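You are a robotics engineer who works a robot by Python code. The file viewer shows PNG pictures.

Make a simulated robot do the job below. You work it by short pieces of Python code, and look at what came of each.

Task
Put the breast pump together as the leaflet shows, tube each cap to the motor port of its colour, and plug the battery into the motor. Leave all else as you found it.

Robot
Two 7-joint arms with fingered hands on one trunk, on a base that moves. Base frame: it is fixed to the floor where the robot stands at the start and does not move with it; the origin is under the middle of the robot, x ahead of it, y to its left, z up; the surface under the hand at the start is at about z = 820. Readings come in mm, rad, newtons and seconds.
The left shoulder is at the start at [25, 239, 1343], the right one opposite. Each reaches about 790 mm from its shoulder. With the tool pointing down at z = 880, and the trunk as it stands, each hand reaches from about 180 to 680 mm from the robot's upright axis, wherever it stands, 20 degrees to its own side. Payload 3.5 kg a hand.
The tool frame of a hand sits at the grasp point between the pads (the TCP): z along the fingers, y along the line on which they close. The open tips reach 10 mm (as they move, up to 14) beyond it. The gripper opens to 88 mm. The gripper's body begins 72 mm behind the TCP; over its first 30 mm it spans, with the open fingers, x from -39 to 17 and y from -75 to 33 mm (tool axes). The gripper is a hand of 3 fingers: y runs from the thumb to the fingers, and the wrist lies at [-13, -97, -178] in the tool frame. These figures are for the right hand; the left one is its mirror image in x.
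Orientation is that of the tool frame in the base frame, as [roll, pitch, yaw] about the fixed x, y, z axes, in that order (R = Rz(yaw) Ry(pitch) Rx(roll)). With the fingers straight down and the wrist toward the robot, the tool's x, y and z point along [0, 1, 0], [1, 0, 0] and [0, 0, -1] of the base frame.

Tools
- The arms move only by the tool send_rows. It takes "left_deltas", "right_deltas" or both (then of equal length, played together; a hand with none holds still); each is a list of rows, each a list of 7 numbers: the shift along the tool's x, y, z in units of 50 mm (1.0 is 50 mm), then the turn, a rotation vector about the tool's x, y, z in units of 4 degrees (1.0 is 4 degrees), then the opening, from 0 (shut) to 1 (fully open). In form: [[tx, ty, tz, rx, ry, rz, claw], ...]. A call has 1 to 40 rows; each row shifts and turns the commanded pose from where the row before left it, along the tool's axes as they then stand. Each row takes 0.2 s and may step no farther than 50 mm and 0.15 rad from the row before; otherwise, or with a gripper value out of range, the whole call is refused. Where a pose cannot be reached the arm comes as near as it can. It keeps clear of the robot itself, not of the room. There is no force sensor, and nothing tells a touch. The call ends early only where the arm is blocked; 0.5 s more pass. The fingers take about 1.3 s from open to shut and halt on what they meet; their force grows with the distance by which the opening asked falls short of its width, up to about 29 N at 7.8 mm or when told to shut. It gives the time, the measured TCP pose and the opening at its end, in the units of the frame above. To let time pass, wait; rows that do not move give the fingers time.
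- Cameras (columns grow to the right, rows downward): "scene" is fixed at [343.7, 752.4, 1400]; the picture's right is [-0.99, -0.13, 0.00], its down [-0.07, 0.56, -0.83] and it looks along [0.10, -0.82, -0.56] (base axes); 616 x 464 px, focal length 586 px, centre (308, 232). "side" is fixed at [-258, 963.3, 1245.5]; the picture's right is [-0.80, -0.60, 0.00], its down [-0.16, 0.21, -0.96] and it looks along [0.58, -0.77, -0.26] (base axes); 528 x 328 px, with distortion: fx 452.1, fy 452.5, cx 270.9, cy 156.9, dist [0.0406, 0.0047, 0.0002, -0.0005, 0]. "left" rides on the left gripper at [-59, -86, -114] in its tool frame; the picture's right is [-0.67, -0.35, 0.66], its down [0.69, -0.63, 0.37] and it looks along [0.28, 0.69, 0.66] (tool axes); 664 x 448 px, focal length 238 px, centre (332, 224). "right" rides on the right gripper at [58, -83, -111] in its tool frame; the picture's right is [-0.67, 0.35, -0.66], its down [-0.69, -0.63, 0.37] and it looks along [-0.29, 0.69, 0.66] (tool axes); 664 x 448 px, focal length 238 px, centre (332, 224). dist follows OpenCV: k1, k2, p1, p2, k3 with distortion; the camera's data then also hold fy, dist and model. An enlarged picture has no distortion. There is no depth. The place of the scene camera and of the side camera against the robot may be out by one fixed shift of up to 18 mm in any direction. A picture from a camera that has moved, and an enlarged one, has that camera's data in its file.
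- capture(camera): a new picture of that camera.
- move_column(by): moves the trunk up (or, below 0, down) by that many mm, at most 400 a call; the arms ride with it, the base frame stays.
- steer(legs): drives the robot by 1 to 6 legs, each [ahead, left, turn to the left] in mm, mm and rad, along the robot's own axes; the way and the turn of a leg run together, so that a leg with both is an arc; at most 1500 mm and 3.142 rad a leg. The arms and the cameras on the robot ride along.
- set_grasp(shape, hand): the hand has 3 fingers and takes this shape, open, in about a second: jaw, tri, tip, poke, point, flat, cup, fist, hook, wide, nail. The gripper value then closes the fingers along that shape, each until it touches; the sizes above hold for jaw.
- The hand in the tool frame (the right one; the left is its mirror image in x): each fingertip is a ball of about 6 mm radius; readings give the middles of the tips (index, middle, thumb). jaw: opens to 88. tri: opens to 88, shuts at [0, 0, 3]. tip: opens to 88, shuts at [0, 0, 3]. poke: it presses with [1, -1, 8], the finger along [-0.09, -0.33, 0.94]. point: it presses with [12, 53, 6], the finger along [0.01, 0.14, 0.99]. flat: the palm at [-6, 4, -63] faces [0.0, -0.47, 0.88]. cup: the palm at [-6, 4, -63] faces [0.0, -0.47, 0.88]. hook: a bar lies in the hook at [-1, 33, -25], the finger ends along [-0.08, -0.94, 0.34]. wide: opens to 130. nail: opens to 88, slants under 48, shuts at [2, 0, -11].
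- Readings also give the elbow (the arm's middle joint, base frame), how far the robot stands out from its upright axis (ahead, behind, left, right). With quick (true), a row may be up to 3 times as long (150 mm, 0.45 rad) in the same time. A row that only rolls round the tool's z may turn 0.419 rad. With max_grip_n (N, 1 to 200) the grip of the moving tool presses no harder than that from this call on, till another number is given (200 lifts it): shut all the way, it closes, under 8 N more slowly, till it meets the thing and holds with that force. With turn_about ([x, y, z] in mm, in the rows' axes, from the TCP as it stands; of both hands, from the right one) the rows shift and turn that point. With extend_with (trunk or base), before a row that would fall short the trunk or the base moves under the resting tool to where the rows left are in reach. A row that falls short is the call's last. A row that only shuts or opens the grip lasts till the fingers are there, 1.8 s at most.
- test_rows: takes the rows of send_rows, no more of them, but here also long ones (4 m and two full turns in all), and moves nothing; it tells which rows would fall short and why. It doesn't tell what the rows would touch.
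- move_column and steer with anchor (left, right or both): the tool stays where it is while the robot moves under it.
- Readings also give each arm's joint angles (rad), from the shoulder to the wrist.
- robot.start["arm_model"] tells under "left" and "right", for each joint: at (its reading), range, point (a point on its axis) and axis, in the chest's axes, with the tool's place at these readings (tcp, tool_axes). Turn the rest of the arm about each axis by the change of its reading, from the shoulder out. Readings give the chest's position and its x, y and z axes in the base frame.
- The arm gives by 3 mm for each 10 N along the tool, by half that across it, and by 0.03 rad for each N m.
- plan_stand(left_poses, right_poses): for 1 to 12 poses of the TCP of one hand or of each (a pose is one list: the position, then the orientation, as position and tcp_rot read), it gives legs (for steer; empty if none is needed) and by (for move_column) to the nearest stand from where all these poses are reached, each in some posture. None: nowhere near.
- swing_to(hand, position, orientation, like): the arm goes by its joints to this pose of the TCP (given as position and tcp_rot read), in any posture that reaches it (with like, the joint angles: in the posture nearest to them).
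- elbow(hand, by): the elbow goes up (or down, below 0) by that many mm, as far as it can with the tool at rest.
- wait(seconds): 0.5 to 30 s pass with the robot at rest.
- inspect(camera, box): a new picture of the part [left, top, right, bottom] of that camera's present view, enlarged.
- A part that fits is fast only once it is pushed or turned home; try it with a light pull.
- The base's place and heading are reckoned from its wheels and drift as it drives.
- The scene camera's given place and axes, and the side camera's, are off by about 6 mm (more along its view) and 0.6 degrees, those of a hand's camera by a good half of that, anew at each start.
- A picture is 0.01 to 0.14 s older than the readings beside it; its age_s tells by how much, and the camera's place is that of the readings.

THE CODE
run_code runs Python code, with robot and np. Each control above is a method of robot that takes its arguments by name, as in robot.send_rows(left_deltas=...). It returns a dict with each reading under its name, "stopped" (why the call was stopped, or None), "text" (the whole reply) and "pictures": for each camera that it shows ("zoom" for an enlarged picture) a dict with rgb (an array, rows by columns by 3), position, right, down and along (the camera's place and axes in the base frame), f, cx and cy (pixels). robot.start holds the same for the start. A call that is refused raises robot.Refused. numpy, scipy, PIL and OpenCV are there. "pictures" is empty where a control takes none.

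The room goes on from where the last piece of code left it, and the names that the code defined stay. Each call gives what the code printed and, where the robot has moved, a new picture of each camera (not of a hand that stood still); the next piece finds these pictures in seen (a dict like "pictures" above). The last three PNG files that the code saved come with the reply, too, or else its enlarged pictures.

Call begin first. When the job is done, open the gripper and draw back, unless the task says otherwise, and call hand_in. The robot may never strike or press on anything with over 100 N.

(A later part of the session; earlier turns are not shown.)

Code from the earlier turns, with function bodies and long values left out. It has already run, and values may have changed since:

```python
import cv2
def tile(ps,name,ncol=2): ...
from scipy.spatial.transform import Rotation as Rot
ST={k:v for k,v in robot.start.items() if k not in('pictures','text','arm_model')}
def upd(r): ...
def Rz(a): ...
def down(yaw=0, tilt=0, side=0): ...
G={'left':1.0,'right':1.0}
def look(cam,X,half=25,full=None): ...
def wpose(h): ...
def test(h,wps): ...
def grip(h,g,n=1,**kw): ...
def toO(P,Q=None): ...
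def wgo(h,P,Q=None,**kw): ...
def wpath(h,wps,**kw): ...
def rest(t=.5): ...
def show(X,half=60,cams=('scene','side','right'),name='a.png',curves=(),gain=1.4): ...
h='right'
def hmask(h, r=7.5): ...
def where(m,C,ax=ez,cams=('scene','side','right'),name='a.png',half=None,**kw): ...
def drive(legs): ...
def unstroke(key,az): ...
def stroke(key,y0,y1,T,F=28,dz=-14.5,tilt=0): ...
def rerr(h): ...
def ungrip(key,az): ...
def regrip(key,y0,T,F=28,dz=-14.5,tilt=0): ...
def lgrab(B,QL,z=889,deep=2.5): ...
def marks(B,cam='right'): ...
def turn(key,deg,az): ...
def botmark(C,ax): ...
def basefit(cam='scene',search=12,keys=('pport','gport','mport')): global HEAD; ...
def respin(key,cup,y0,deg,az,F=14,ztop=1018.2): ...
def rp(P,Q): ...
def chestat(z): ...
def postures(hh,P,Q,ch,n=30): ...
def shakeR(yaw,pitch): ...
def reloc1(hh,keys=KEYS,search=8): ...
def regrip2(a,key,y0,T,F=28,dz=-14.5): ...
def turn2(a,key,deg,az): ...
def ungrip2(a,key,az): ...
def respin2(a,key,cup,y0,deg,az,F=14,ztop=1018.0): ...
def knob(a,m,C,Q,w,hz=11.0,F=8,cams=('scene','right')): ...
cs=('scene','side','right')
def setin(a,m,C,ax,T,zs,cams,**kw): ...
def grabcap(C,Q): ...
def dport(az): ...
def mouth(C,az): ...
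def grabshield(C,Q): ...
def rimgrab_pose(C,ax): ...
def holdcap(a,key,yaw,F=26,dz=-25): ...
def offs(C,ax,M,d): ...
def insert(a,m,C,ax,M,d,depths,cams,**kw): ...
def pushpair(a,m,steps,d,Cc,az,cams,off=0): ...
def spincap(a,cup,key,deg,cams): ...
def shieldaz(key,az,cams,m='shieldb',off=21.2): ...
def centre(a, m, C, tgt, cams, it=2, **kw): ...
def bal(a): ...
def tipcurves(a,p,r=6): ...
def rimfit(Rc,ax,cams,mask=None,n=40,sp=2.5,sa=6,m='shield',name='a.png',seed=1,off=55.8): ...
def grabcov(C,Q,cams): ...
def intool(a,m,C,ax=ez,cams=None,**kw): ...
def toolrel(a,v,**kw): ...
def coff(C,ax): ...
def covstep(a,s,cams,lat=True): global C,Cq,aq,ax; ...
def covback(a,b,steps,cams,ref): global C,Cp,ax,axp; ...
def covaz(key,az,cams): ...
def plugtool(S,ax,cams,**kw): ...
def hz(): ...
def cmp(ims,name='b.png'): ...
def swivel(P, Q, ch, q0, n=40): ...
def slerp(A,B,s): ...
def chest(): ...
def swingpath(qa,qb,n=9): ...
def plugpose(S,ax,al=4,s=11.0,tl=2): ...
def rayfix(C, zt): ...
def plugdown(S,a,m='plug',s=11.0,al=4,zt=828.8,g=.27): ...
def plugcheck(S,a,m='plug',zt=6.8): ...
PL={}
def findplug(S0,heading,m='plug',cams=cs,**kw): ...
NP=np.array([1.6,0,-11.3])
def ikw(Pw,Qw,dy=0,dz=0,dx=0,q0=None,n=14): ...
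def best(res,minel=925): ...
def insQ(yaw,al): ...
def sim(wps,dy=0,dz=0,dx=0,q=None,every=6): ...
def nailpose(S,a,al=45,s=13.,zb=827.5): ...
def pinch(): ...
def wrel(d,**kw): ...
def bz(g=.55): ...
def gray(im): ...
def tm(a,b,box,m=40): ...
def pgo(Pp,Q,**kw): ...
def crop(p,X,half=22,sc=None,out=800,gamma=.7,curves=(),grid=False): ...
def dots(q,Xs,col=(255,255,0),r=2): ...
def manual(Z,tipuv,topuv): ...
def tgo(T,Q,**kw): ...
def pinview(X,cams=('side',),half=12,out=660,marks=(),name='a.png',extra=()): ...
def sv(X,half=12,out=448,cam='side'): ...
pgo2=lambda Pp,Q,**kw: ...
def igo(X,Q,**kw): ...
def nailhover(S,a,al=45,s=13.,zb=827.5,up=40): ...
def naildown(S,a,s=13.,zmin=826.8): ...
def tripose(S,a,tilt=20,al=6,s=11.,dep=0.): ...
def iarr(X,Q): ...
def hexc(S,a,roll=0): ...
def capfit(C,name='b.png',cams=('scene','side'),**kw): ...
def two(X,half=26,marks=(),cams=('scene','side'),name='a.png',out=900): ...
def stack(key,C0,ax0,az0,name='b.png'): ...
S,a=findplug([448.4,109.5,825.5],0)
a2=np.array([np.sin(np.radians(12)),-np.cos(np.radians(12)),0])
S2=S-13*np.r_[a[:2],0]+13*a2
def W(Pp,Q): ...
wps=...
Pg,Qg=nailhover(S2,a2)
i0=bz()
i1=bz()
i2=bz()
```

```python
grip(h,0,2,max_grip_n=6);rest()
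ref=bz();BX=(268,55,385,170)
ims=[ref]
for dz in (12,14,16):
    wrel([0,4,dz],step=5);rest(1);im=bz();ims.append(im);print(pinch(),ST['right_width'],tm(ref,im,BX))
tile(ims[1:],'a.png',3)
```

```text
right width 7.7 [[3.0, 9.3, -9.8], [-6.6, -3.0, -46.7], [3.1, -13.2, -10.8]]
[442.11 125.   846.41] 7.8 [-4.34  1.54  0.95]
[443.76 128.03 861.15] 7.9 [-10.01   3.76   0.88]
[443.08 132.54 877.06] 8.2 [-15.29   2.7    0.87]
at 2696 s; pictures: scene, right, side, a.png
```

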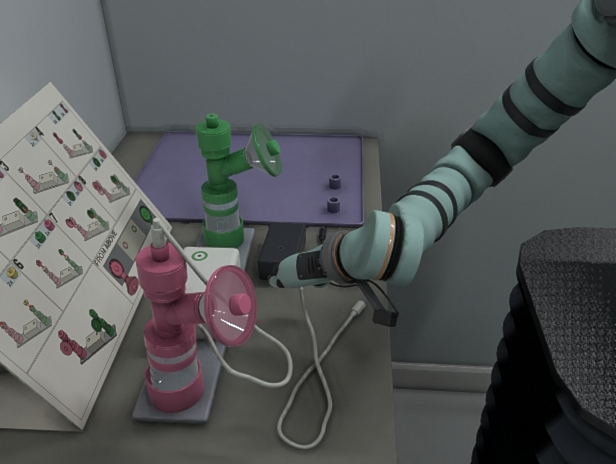

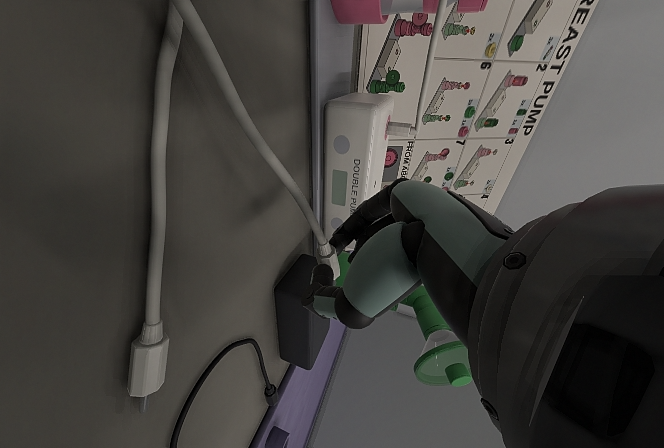

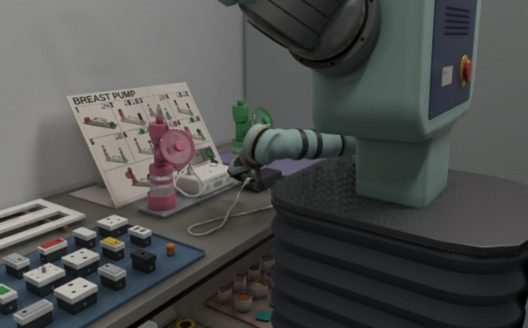

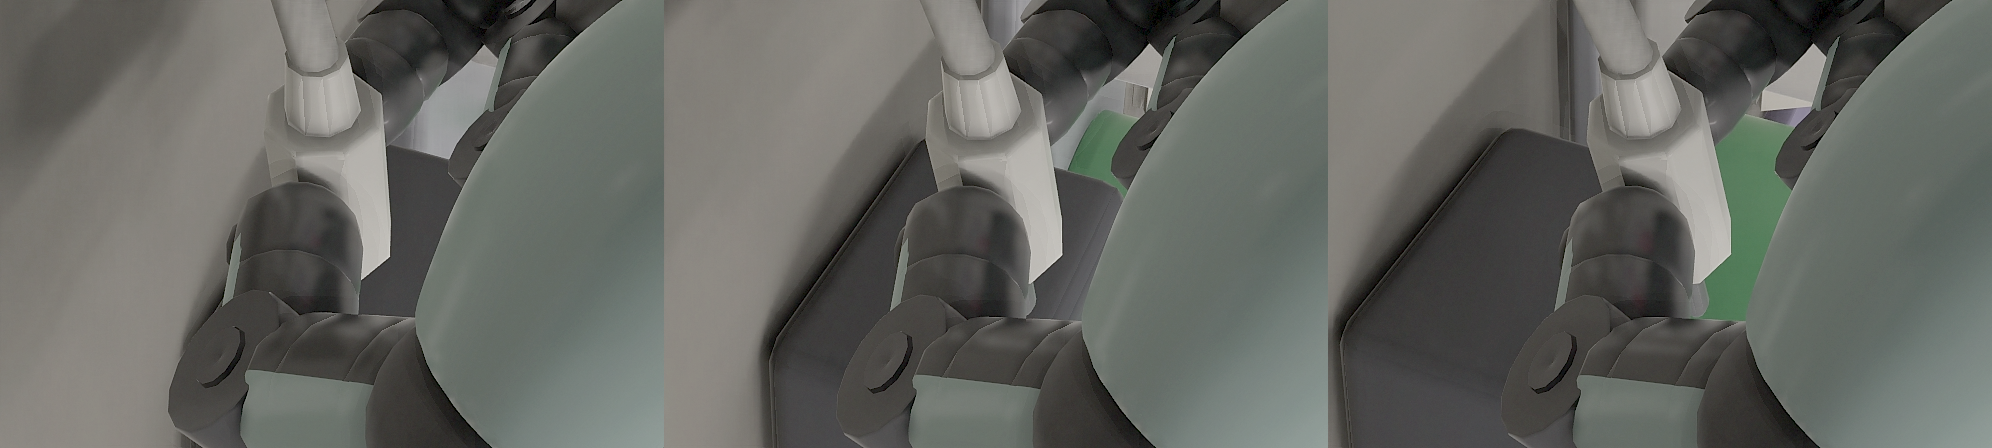

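```python
grip(h,0,2,max_grip_n=12)
ims=[]
wrel([0,-12,-42],step=5);rest(1);im=bz();ims.append(im);print(pinch(),ST['right_width'],ST['right_fingertips'],tm(ref,im,BX))
grip(h,0,2,max_grip_n=15)
for k in range(3):
    wrel([0,0,3],step=3);wrel([0,0,-3],step=3);rest(2);im=bz();print(ST['right_width'],ST['right_fingertips'],tm(ref,im,BX))
ims.append(im)
ims.append(sv(pinch(),22))
tile(ims,'a.png',3)
```

```text
right width 7.1 [[3.0, 9.3, -9.8], [-7.1, -2.9, -47.7], [1.4, -13.3, -11.2]]
[444.83 121.78 836.37] 7.0 [[3.0, 9.3, -9.8], [-7.8, -1.5, -48.2], [1.2, -11.1, -11.8]] [-12.06   0.26   0.92]
right width 7.1 [[3.2, 8.1, -10.6], [-7.1, -2.5, -49.5], [3.6, -12.7, -11.7]]
7.1 [[3.2, 8.1, -10.6], [-7.1, -2.5, -49.5], [3.6, -12.7, -11.7]] [-12.94  -6.51   0.95]
7.3 [[3.2, 8.1, -10.6], [-7.1, -2.5, -49.5], [1.9, -12.8, -11.2]] [-11.53   0.11   0.93]
7.6 [[3.2, 8.1, -10.6], [-7.1, -2.5, -49.5], [1.9, -11.6, -12.5]] [-10.26  -3.59   0.94]
at 2714 s; pictures: scene, right, side, a.png
```

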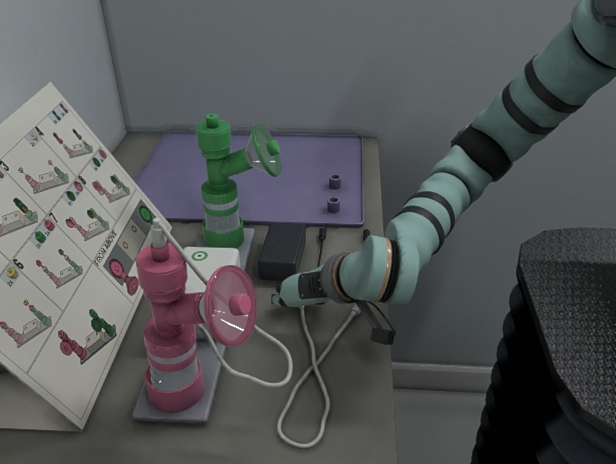

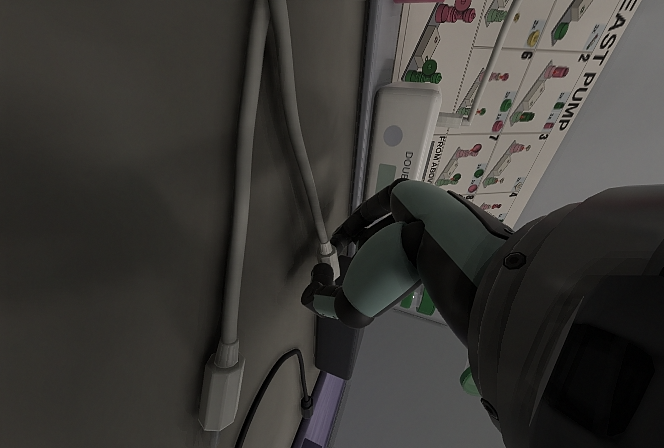

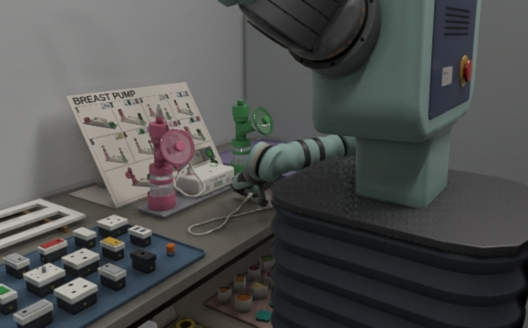

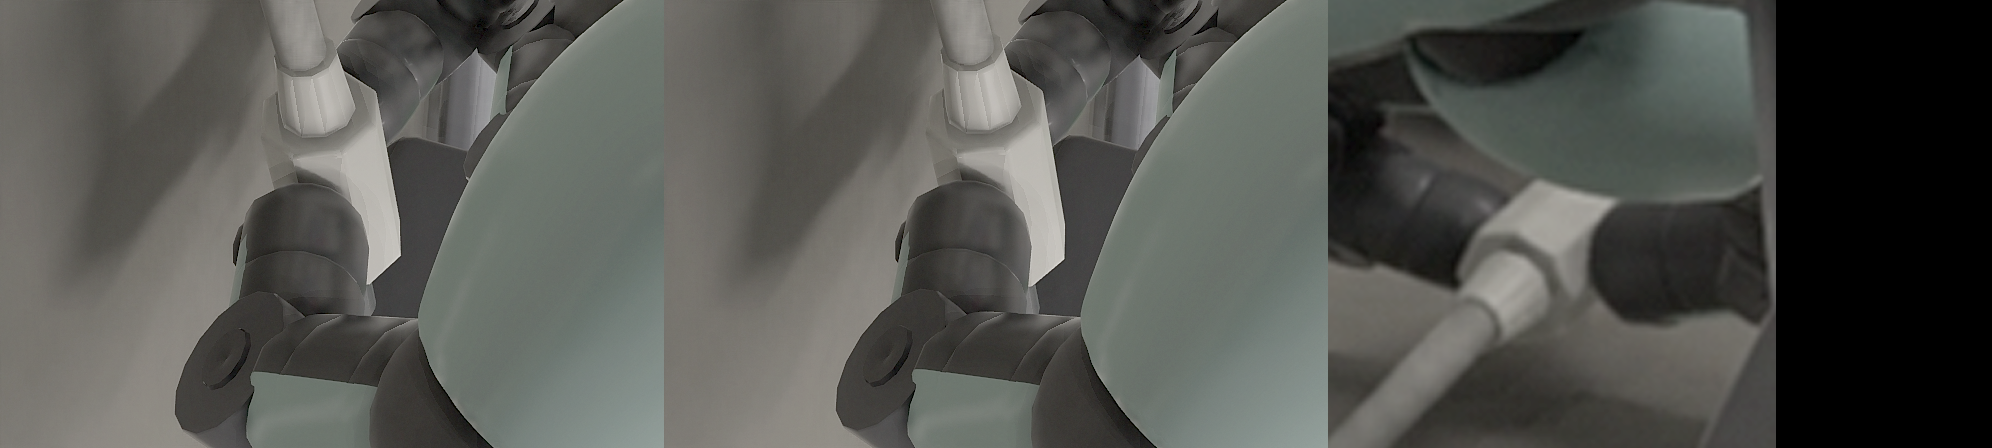

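```python
ims=[]
wrel([0,10,38],step=8)
for k in range(6):
    im=bz();print(ST['clock'],ST['right_width'],ST['right_fingertips'],tm(ref,im,BX));
    if k in(0,5): ims.append(im)
    rest(1.5)
ims.append(sv(pinch(),22))
tile(ims,'a.png',3)
```

```text
2715.5 7.6 [[3.2, 8.1, -10.6], [-7.1, -2.5, -49.5], [1.9, -11.6, -12.5]] [-15.35  -5.28   0.86]
2717.0 7.6 [[3.2, 8.1, -10.6], [-7.1, -2.5, -49.5], [1.9, -11.6, -12.5]] [-15.34  -5.29   0.86]
2718.5 7.6 [[3.2, 8.1, -10.6], [-7.1, -2.5, -49.5], [1.9, -11.6, -12.5]] [-15.36  -5.3    0.86]
2720.0 7.6 [[3.2, 8.1, -10.6], [-7.1, -2.5, -49.5], [1.9, -11.6, -12.5]] [-15.34  -5.29   0.86]
2721.5 7.6 [[3.2, 8.1, -10.6], [-7.1, -2.5, -49.5], [1.9, -11.6, -12.5]] [-15.36  -5.29   0.86]
2723.0 7.6 [[3.2, 8.1, -10.6], [-7.1, -2.5, -49.5], [1.9, -11.6, -12.5]] [-15.35  -5.29   0.86]
at 2725 s; pictures: scene, right, side, a.png
```

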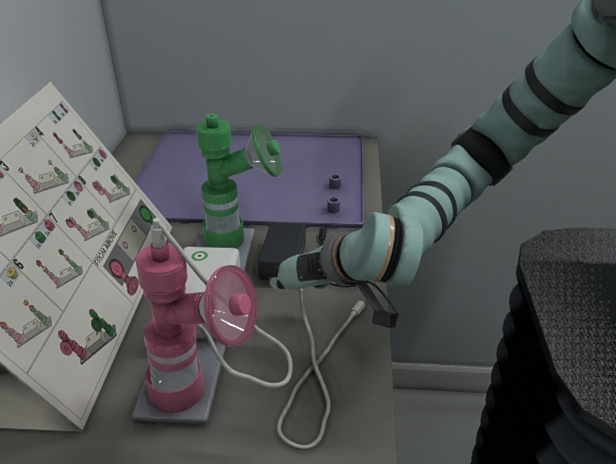

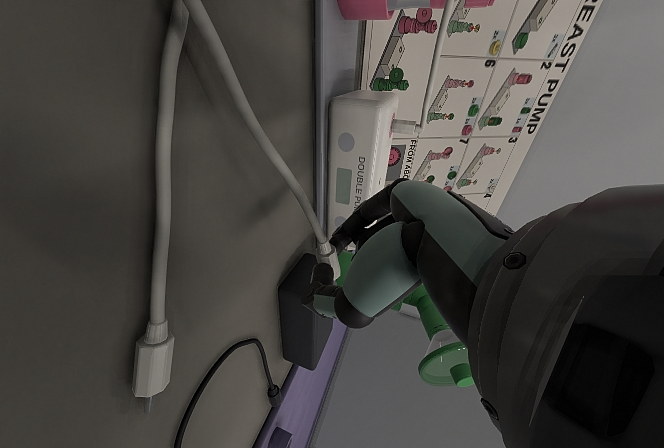

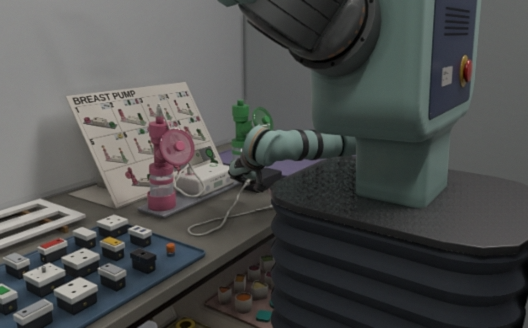

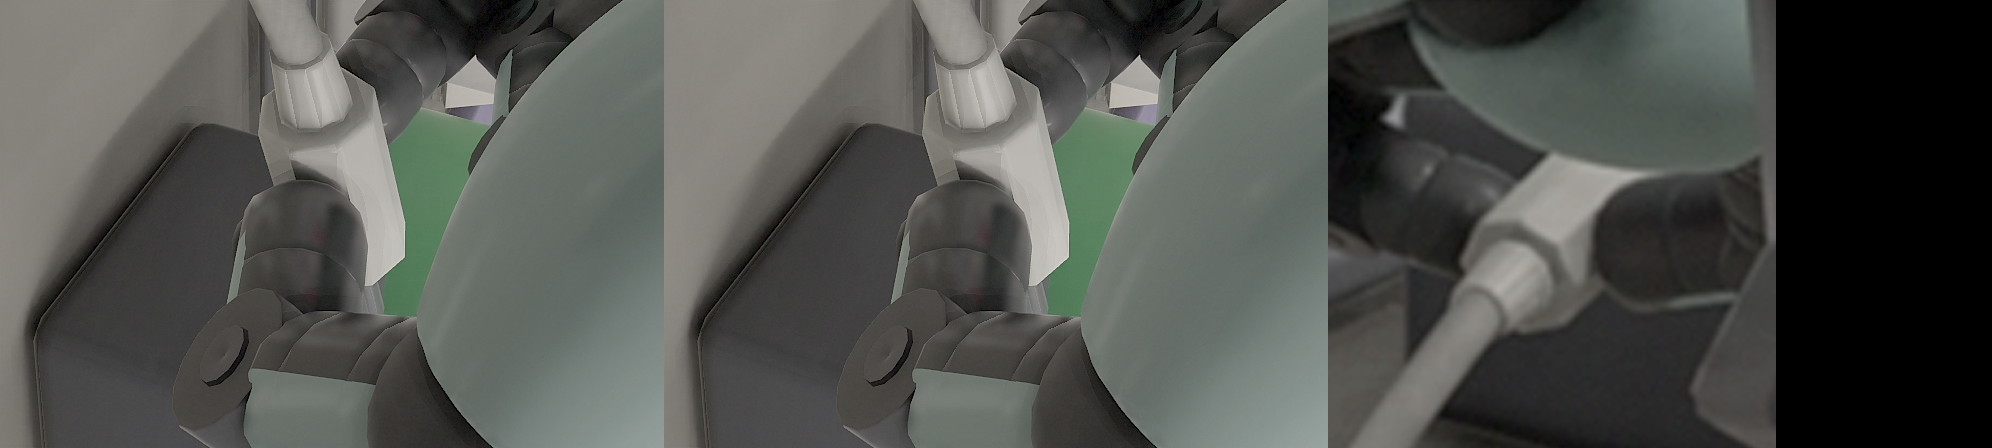

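```python
ref2=bz();ims=[ref2]
for k in range(4):
    wrel([6,0,0],step=3);wrel([-6,0,0],step=3);im=bz();print(ST['clock'],ST['right_width'],ST['right_fingertips'],tm(ref2,im,BX))
ims.append(im);ims.append(sv(pinch(),22))
tile(ims,'a.png',3)
```

```text
2727.0 7.6 [[3.2, 8.1, -10.6], [-7.1, -2.5, -49.5], [1.9, -11.6, -12.5]] [-0.25 -0.05  1.  ]
2729.4 7.6 [[3.2, 8.1, -10.6], [-7.1, -2.5, -49.5], [1.9, -11.6, -12.5]] [-0.85 -0.53  1.  ]
2731.8 7.6 [[3.2, 8.1, -10.6], [-7.1, -2.5, -49.5], [1.9, -11.6, -12.5]] [-1.01 -0.55  1.  ]
2734.6 7.6 [[3.2, 8.1, -10.6], [-7.1, -2.5, -49.5], [1.9, -11.6, -12.5]] [-1.33 -0.75  1.  ]
at 2735 s; pictures: scene, side, a.png
```

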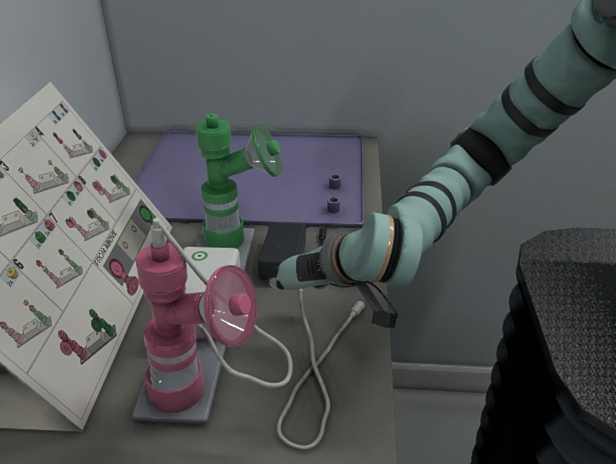

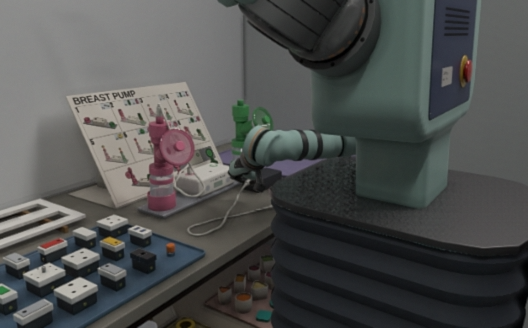

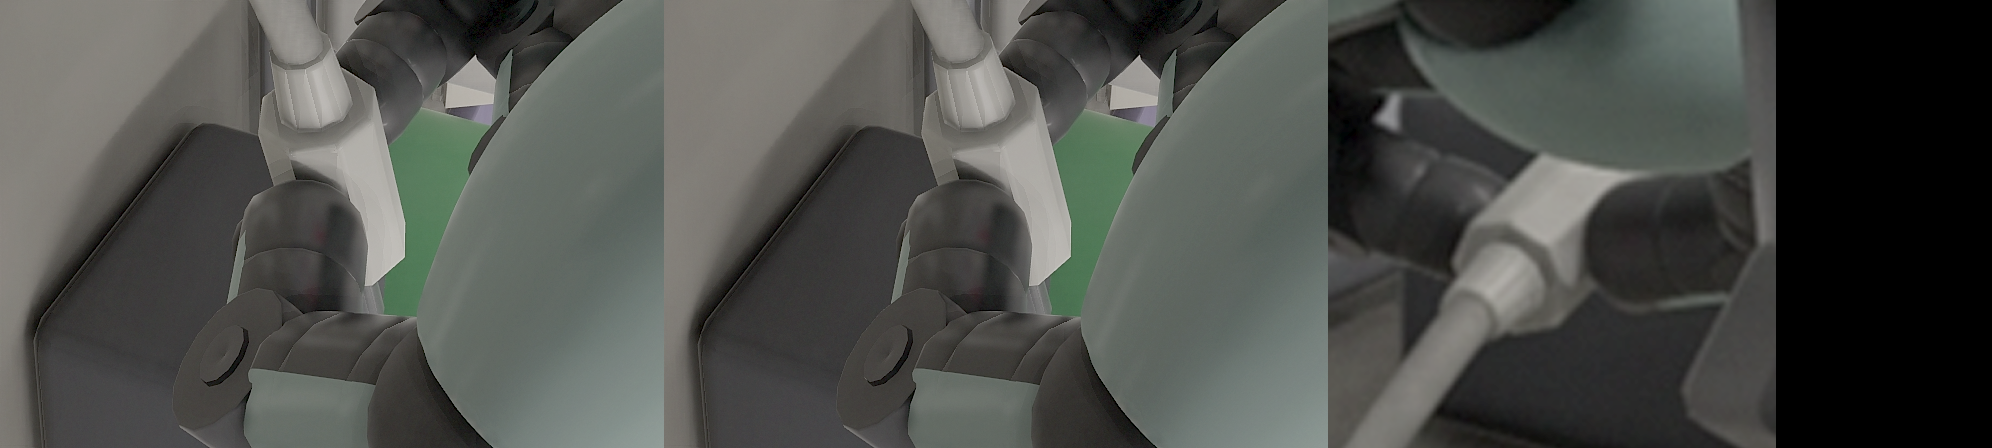

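```python
grip(h,0,2,max_grip_n=9);rest()
ref3=bz();ims=[]
for Pp,Q in (([460,130,882],down(8,0,-30)),([480,128,888],down(-5,0,-15)),([500,125,900],down(-21,0,0))):
    pgo(Pp,Q);rest();im=bz();ims.append(im);print(ST['clock'],pinch(),ST['right_width'],ST['right_fingertips'],tm(ref3,im,BX),ST['right_joint angles'])
tile(ims,'a.png',3)
```

```text
right width 7.4 [[3.2, 8.1, -10.6], [-7.1, -2.5, -49.5], [2.5, -13.3, -10.7]]
2737.9 [455.92 130.56 879.69] 6.7 [[3.9, 8.8, -9.8], [-7.6, -2.1, -46.6], [2.5, -13.3, -10.7]] [-6.11 -2.38  0.96] [0.426, 0.463, -0.803, 1.885, 0.468, -2.021, 1.292]
2740.2 [477.9  129.55 886.28] 6.6 [[3.9, 8.8, -9.8], [-7.6, -2.1, -46.6], [2.5, -13.3, -10.7]] [-13.87  -4.92   0.91] [0.412, 0.412, -0.625, 1.845, 0.56, -1.979, 1.419]
2742.6 [495.91 126.54 898.44] 6.6 [[3.9, 8.8, -9.8], [-7.6, -2.1, -46.6], [2.5, -13.3, -10.7]] [-15.43  -3.79   0.77] [0.382, 0.351, -0.475, 1.834, 0.557, -1.939, 1.616]
at 2743 s; pictures: scene, right, side, a.png
```

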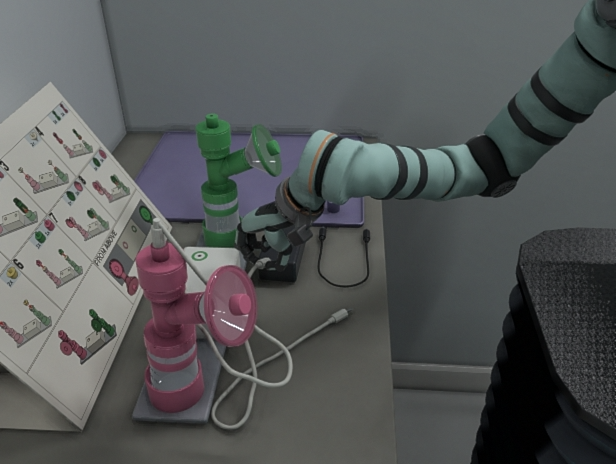

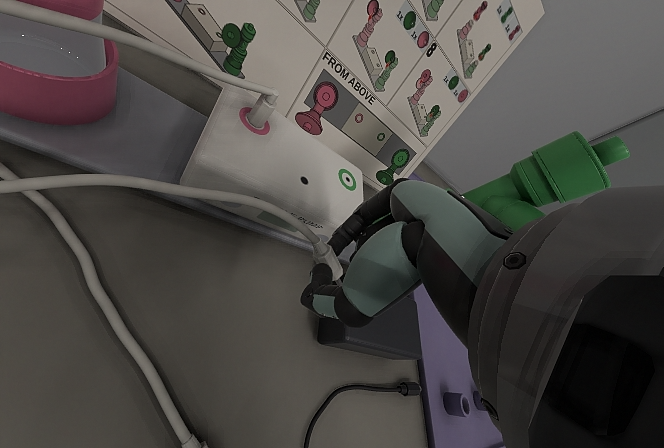

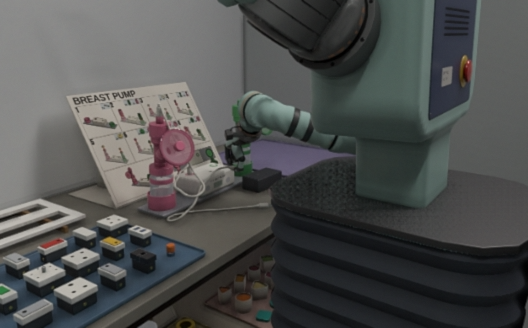

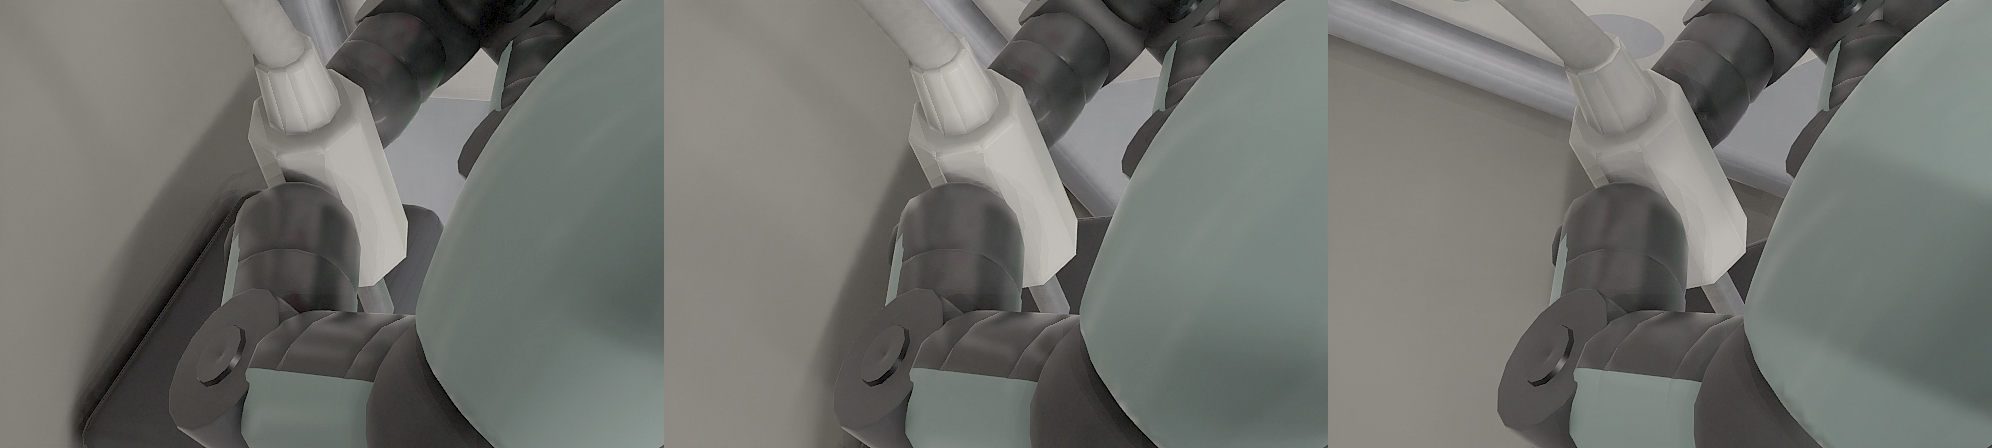

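```python
grip(h,0,1,max_grip_n=15)
p,R=wpose(h)
def guess(al,s=13.5):
    p,R=wpose(h);ax=R@np.array([-np.cos(np.radians(al)),0,np.sin(np.radians(al))]);return pinch()+s*ax+R@[0,0,1.5],ax
C,ax=where('plug',*guess(22),cams=cs,mask=hmask(h),half=24,n=30,sp=2,sa=5,ranges=(4,3,2,1.3,1,.6));print(R.T@(C-p),R.T@ax,np.degrees(np.arcsin(R.T@ax)))
```

```text
right width 7.1 [[3.9, 8.8, -9.8], [-7.3, -1.6, -47.5], [2.7, -11.9, -11.8]]
plug score 74/165 C [491.04 115.15 894.67] ax [-23.31 -59.02 -19.22]
[-9.18 -2.74 -6.47] [-0.94 -0.06  0.33] [-70.37  -3.65  19.26]
at 2743 s; pictures: scene, side, a.png
```

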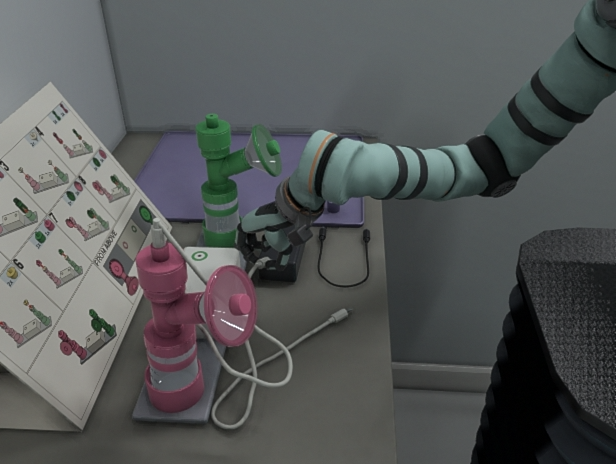

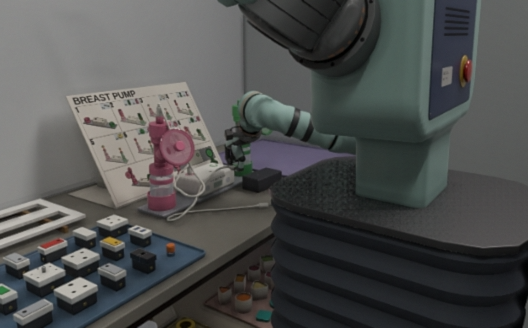

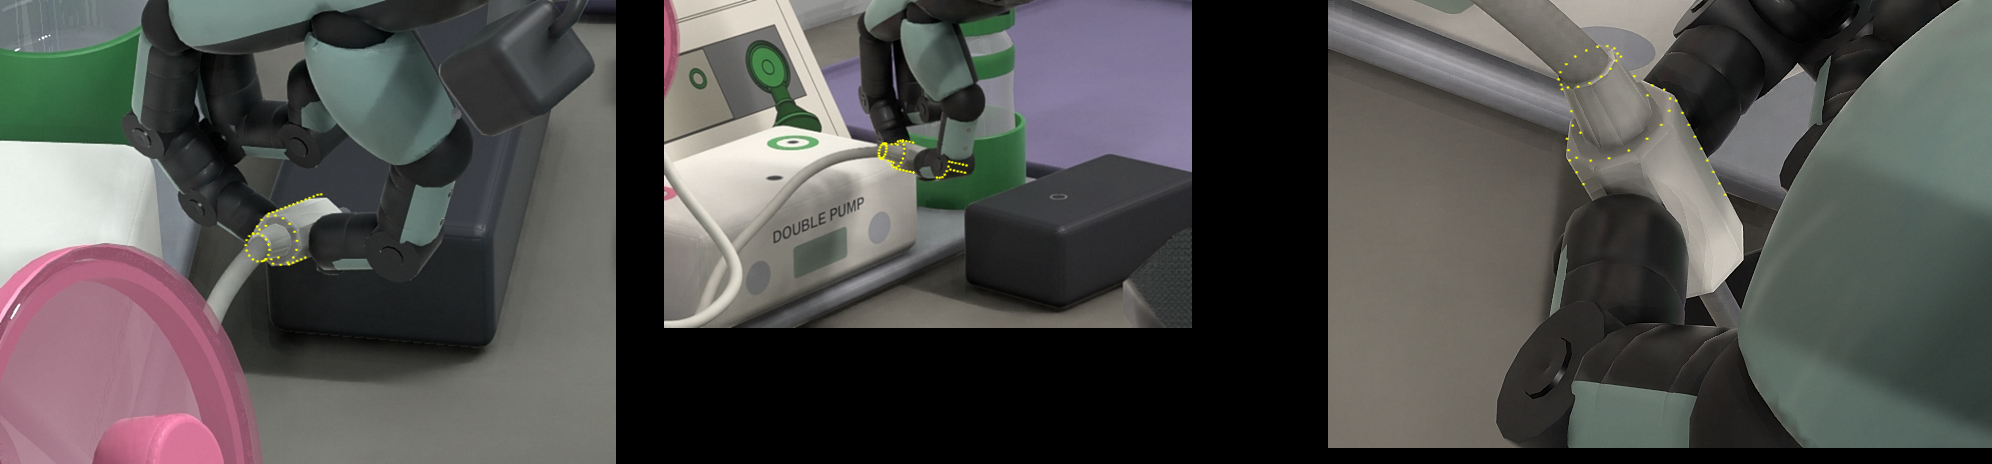

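```python
for yaw,al in ((15,25),(15,18),(0,20),(30,20)):
    print(yaw,al)
    wps=[W([540,118,925],Rz(0)@interp(down(-21,0,0),insQ(yaw,al),.5)) if 'interp' in globals() else W([540,118,925],down(-21,0,0)@Rot.from_rotvec(.5*Rot.from_matrix(down(-21,0,0).T@insQ(yaw,al)).as_rotvec()).as_matrix()),W([585,103,930],insQ(yaw,al)),W([597.6,98.1,894],insQ(yaw,al))]
    sim(wps)
    P,Q=wps[-1];print('cam',(P+Q@[58,-83,-111]).round(),'wrist',(P+Q@[-13,-97,-178]).round(),'body',(P+Q@[-39,-20,-72]).round(), test(h,[toO(*w) for w in wps]))
```

```text
15 25
  P [544.0, 120.0, 915.0] q [0.29, 0.31, -0.43, 1.82, 0.11, -1.52, 2.07] el [157.0, -22.0, 979.0] minmargin 0.67 minel 979
  P [594.0, 105.0, 924.0] q [0.29, 0.13, -0.35, 1.57, -0.5, -1.22, 2.78] el [153.0, 27.0, 969.0] minmargin 0.22 minel 969
  P [607.0, 101.0, 888.0] q [0.32, 0.15, -0.37, 1.4, -0.58, -1.13, 2.89] el [164.0, 26.0, 973.0] minmargin 0.11 minel 970
cam [512. 161. 987.] wrist [421. 151. 951.] body [523.  99. 883.] every row is in reach
15 18
  P [545.0, 120.0, 915.0] q [0.27, 0.33, -0.44, 1.83, 0.05, -1.43, 2.08] el [149.0, -28.0, 977.0] minmargin 0.66 minel 977
  P [595.0, 106.0, 925.0] q [0.26, 0.12, -0.35, 1.53, -0.69, -1.09, 2.91] el [144.0, 31.0, 966.0] minmargin 0.09 minel 966
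  P [608.0, 101.0, 889.0] q [0.3, 0.13, -0.36, 1.35, -0.79, -1.02, 3.05] el [157.0, 31.0, 970.0] minmargin -0.05 minel 967
cam [501. 158. 978.] wrist [415. 150. 932.] body [525.  99. 874.] every row is in reach
0 20
  P [545.0, 119.0, 915.0] q [0.29, 0.26, -0.46, 1.79, -0.05, -1.57, 2.22] el [155.0, -7.0, 975.0] minmargin 0.66 minel 975
  P [595.0, 103.0, 925.0] q [0.37, 0.03, -0.37, 1.39, -0.67, -1.46, 3.14] el [171.0, 64.0, 976.0] minmargin -0.14 minel 970
  P [608.0, 98.0, 889.0] q [0.42, 0.04, -0.38, 1.2, -0.72, -1.39, 3.26] el [185.0, 64.0, 982.0] minmargin -0.26 minel 977
cam [523. 181. 981.] wrist [436. 195. 937.] body [527. 118. 877.] right hand would fall short: row 13 (row 13: the arm would meet the robot's body; short by 30.0 mm and 0.0 rad; another posture of the arm reaches the last pose; with extend_with the robot looks for a place from which the rows are in reach)
30 20
  P [544.0, 121.0, 915.0] q [0.26, 0.38, -0.4, 1.85, 0.21, -1.36, 1.92] el [150.0, -43.0, 982.0] minmargin 0.66 minel 982
  P [594.0, 108.0, 925.0] q [0.19, 0.16, -0.25, 1.61, -0.49, -0.75, 2.47] el [126.0, 12.0, 963.0] minmargin 0.54 minel 963
  P [606.0, 103.0, 889.0] q [0.23, 0.14, -0.22, 1.44, -0.66, -0.62, 2.57] el [136.0, 19.0, 965.0] minmargin 0.43 minel 963
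cam [492. 133. 981.] wrist [409. 101. 937.] body [526.  80. 877.] every row is in reach
at 2743 s; pictures: scene, side
```

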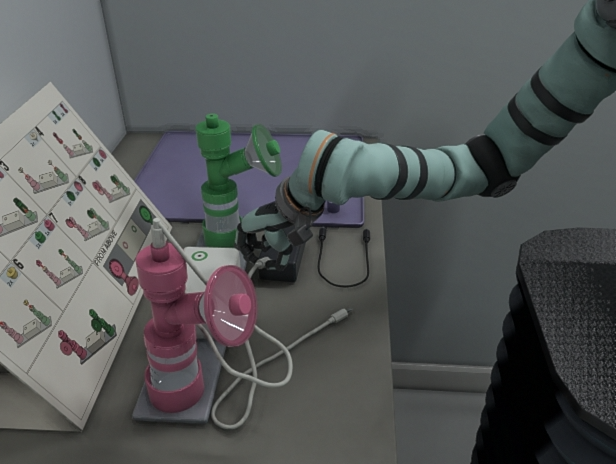

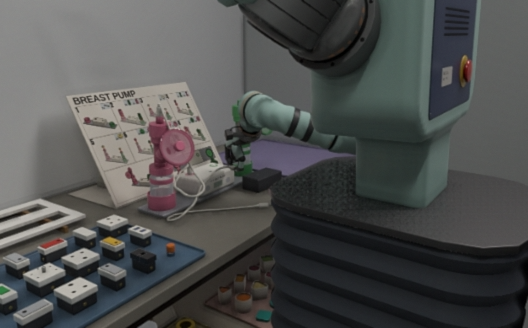

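```python
def slerp(A,B,s): return A@Rot.from_rotvec(s*Rot.from_matrix(A.T@B).as_rotvec()).as_matrix()
ref4=bz();Q0=down(-21,0,0);Q1=insQ(22,24)
wpath(h,[W([525,120,920],slerp(Q0,Q1,.5)),W([570,108,928],Q1)],step=12,astep=4,quiet=True);rest()
im=bz();print(ST['clock'],pinch(),ST['right_width'],ST['right_fingertips'],tm(ref4,im,BX),ST['right_joint angles'])
tile([ref4,im],'b.png',2)
p,R=wpose(h)
C,ax=where('plug',*guess(19,13),cams=cs,mask=hmask(h),half=24,n=30,sp=2,sa=5,ranges=(4,3,2,1.3,1,.6));print(R.T@(C-p),R.T@ax,np.degrees(np.arcsin(R.T@ax)))
```

```text
2748.1 [568.47 110.31 929.03] 7.5 [[3.9, 8.8, -9.8], [-7.0, -2.7, -49.1], [0.6, -11.0, -12.1]] [-5.76  6.29  0.67] [0.201, 0.168, -0.356, 1.669, -0.489, -1.082, 2.662]
plug score 44/171 C [568.32 106.87 915.59] ax [ -2.71 -12.98 -76.73]
[-10.59   2.04  -6.75] [-0.94  0.19  0.28] [-70.11  11.02  16.34]
at 2749 s; pictures: scene, right, side, b.png, a.png
```

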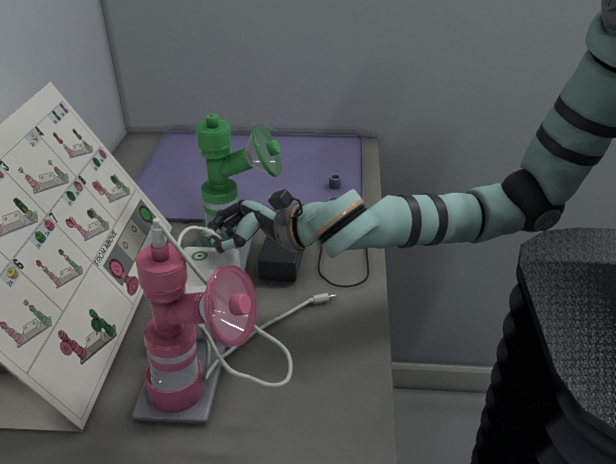

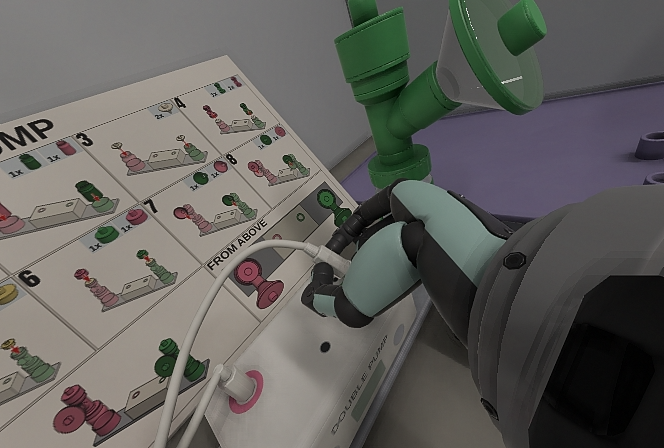

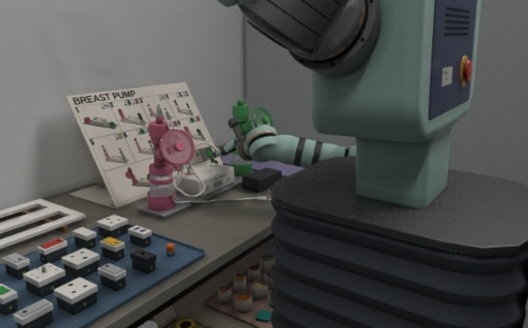

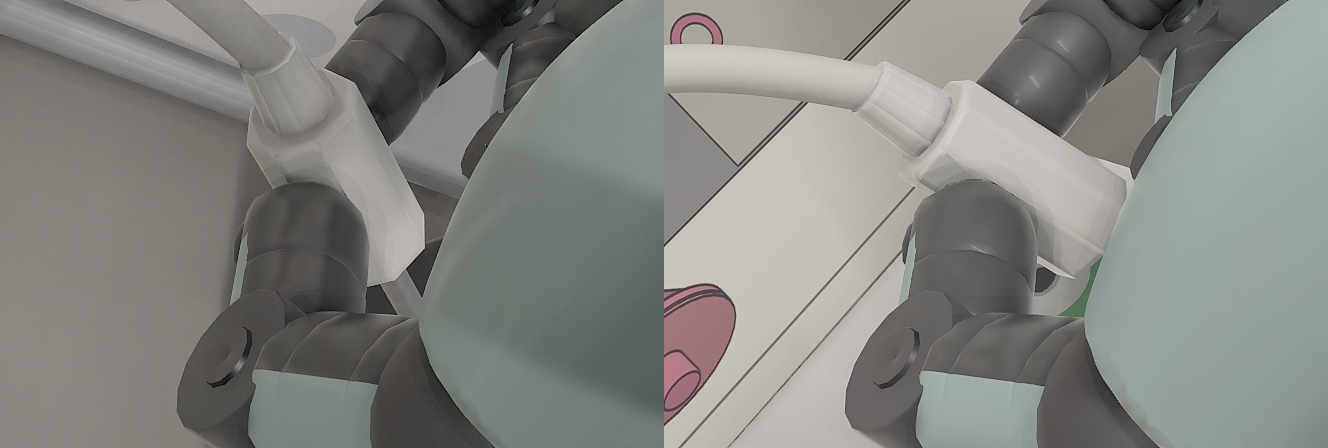

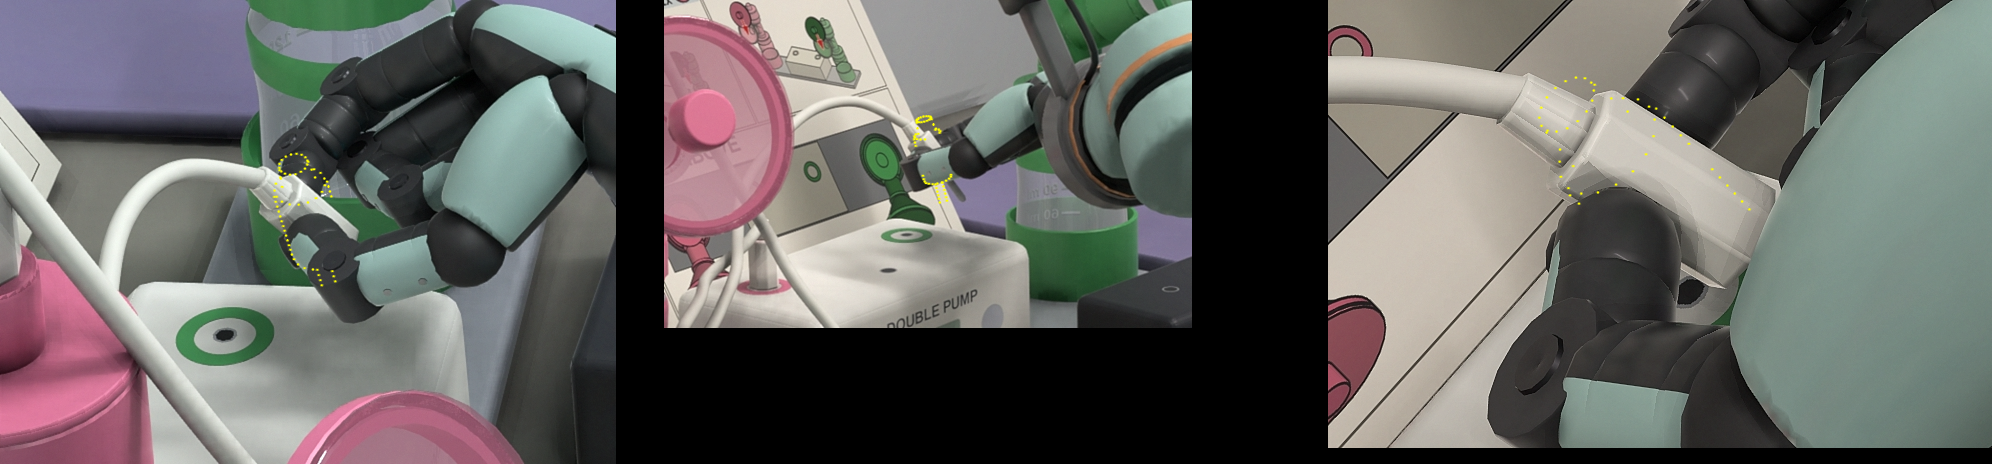

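```python
C,ax=where('plug',*guess(-5,13),cams=cs,mask=hmask(h),half=24,n=30,sp=2,sa=6,ranges=(4,3,2,1.3,1,.6),name='b.png');print(R.T@(C-p),R.T@ax,np.degrees(np.arcsin(R.T@ax)))
Z=two(pinch(),34,marks=[C+12.5*ax,C-29.5*ax])
show([560,220,900],130,name='c.png',gain=1.2)
```

```text
plug score 48/177 C [563.86 112.57 916.65] ax [-28.52  -7.91 -60.2 ]
[-10.45  -4.9   -9.03] [-0.99 -0.05 -0.1 ] [-83.76  -2.84  -5.56]
at 2756 s; pictures: b.png, a.png, c.png
```

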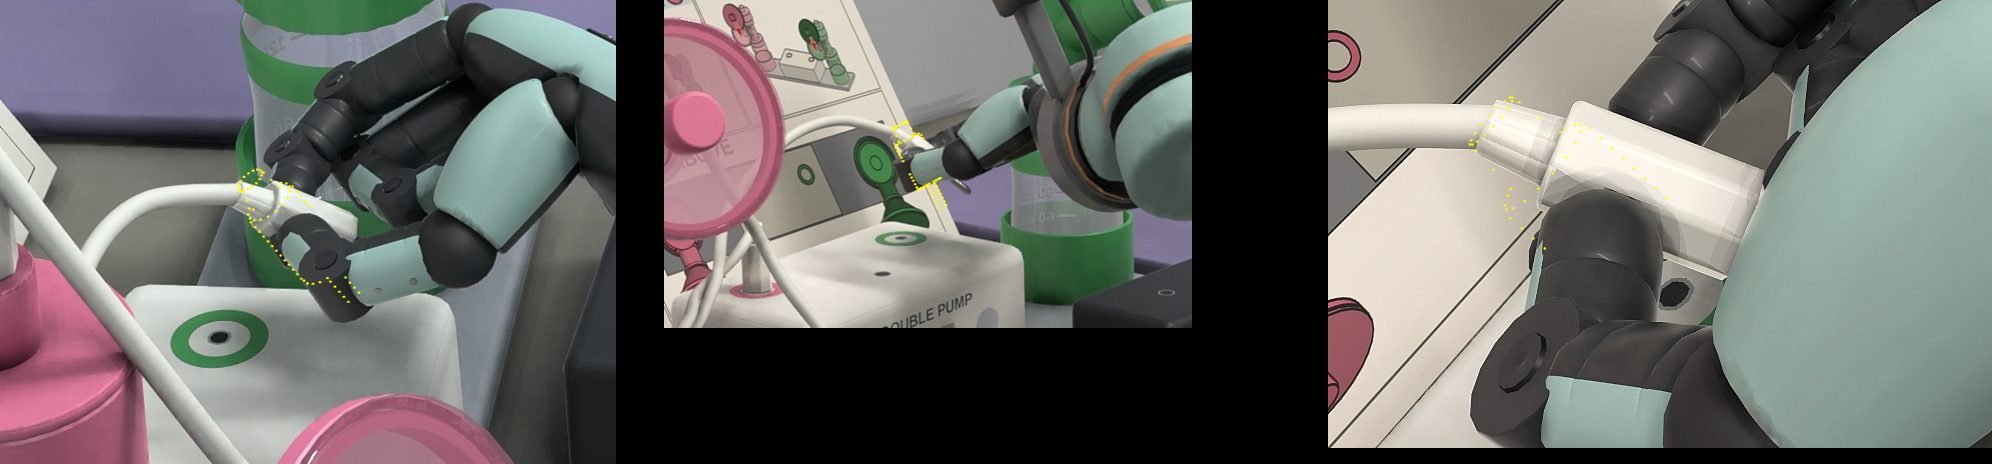

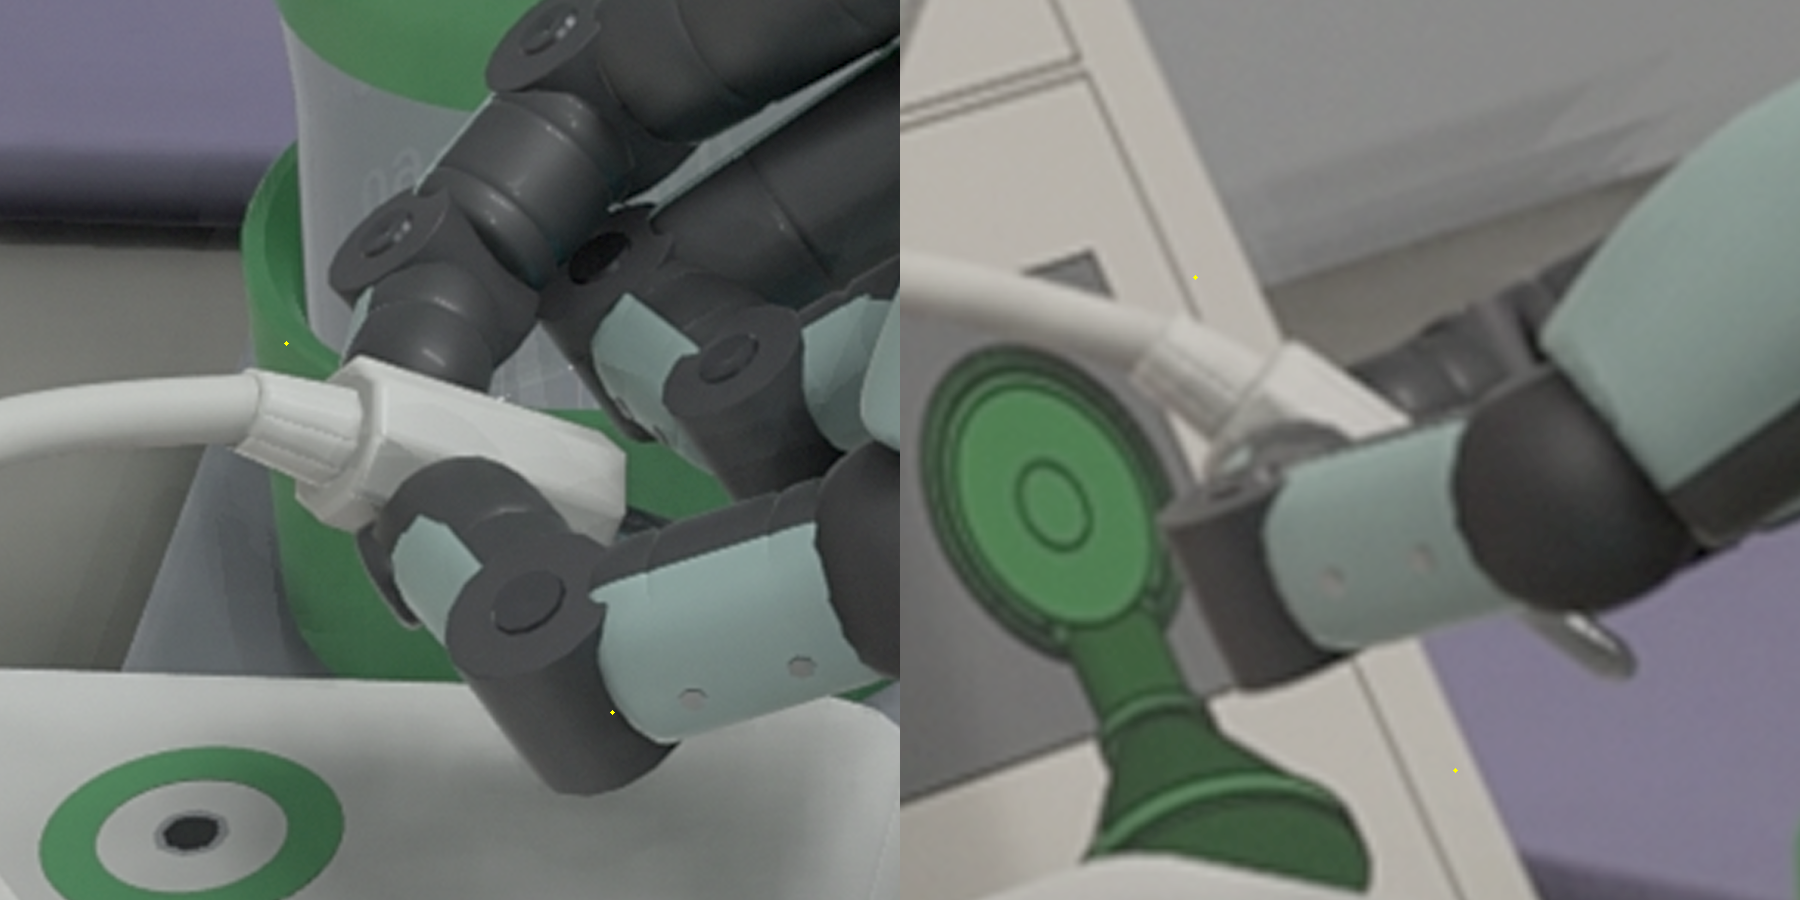

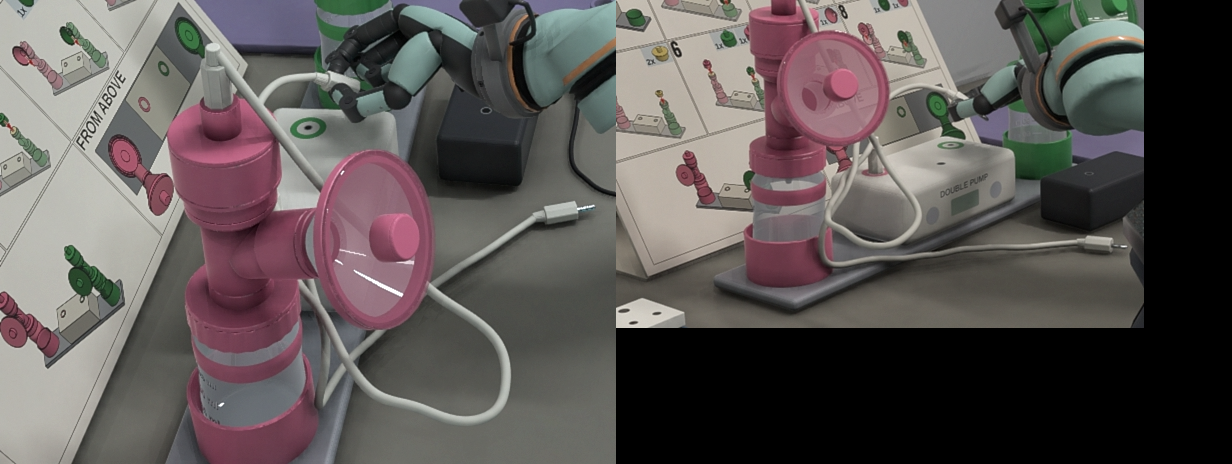

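```python
X=np.array([585,210,890.])
ps=[crop(look(c,X,75),X,75,out=900,gamma=.85) for c in ('scene','side')]
tile(ps,'a.png',2)
im=robot.inspect(camera='right',box=[60,200,400,448])['pictures']['zoom']['rgb']
tile([cv2.resize(np.asarray(im),None,fx=1.6,fy=1.6)],'b.png',1)
print(ST['right_width'])
```

```text
7.5
at 2756 s; pictures: a.png, b.png
```

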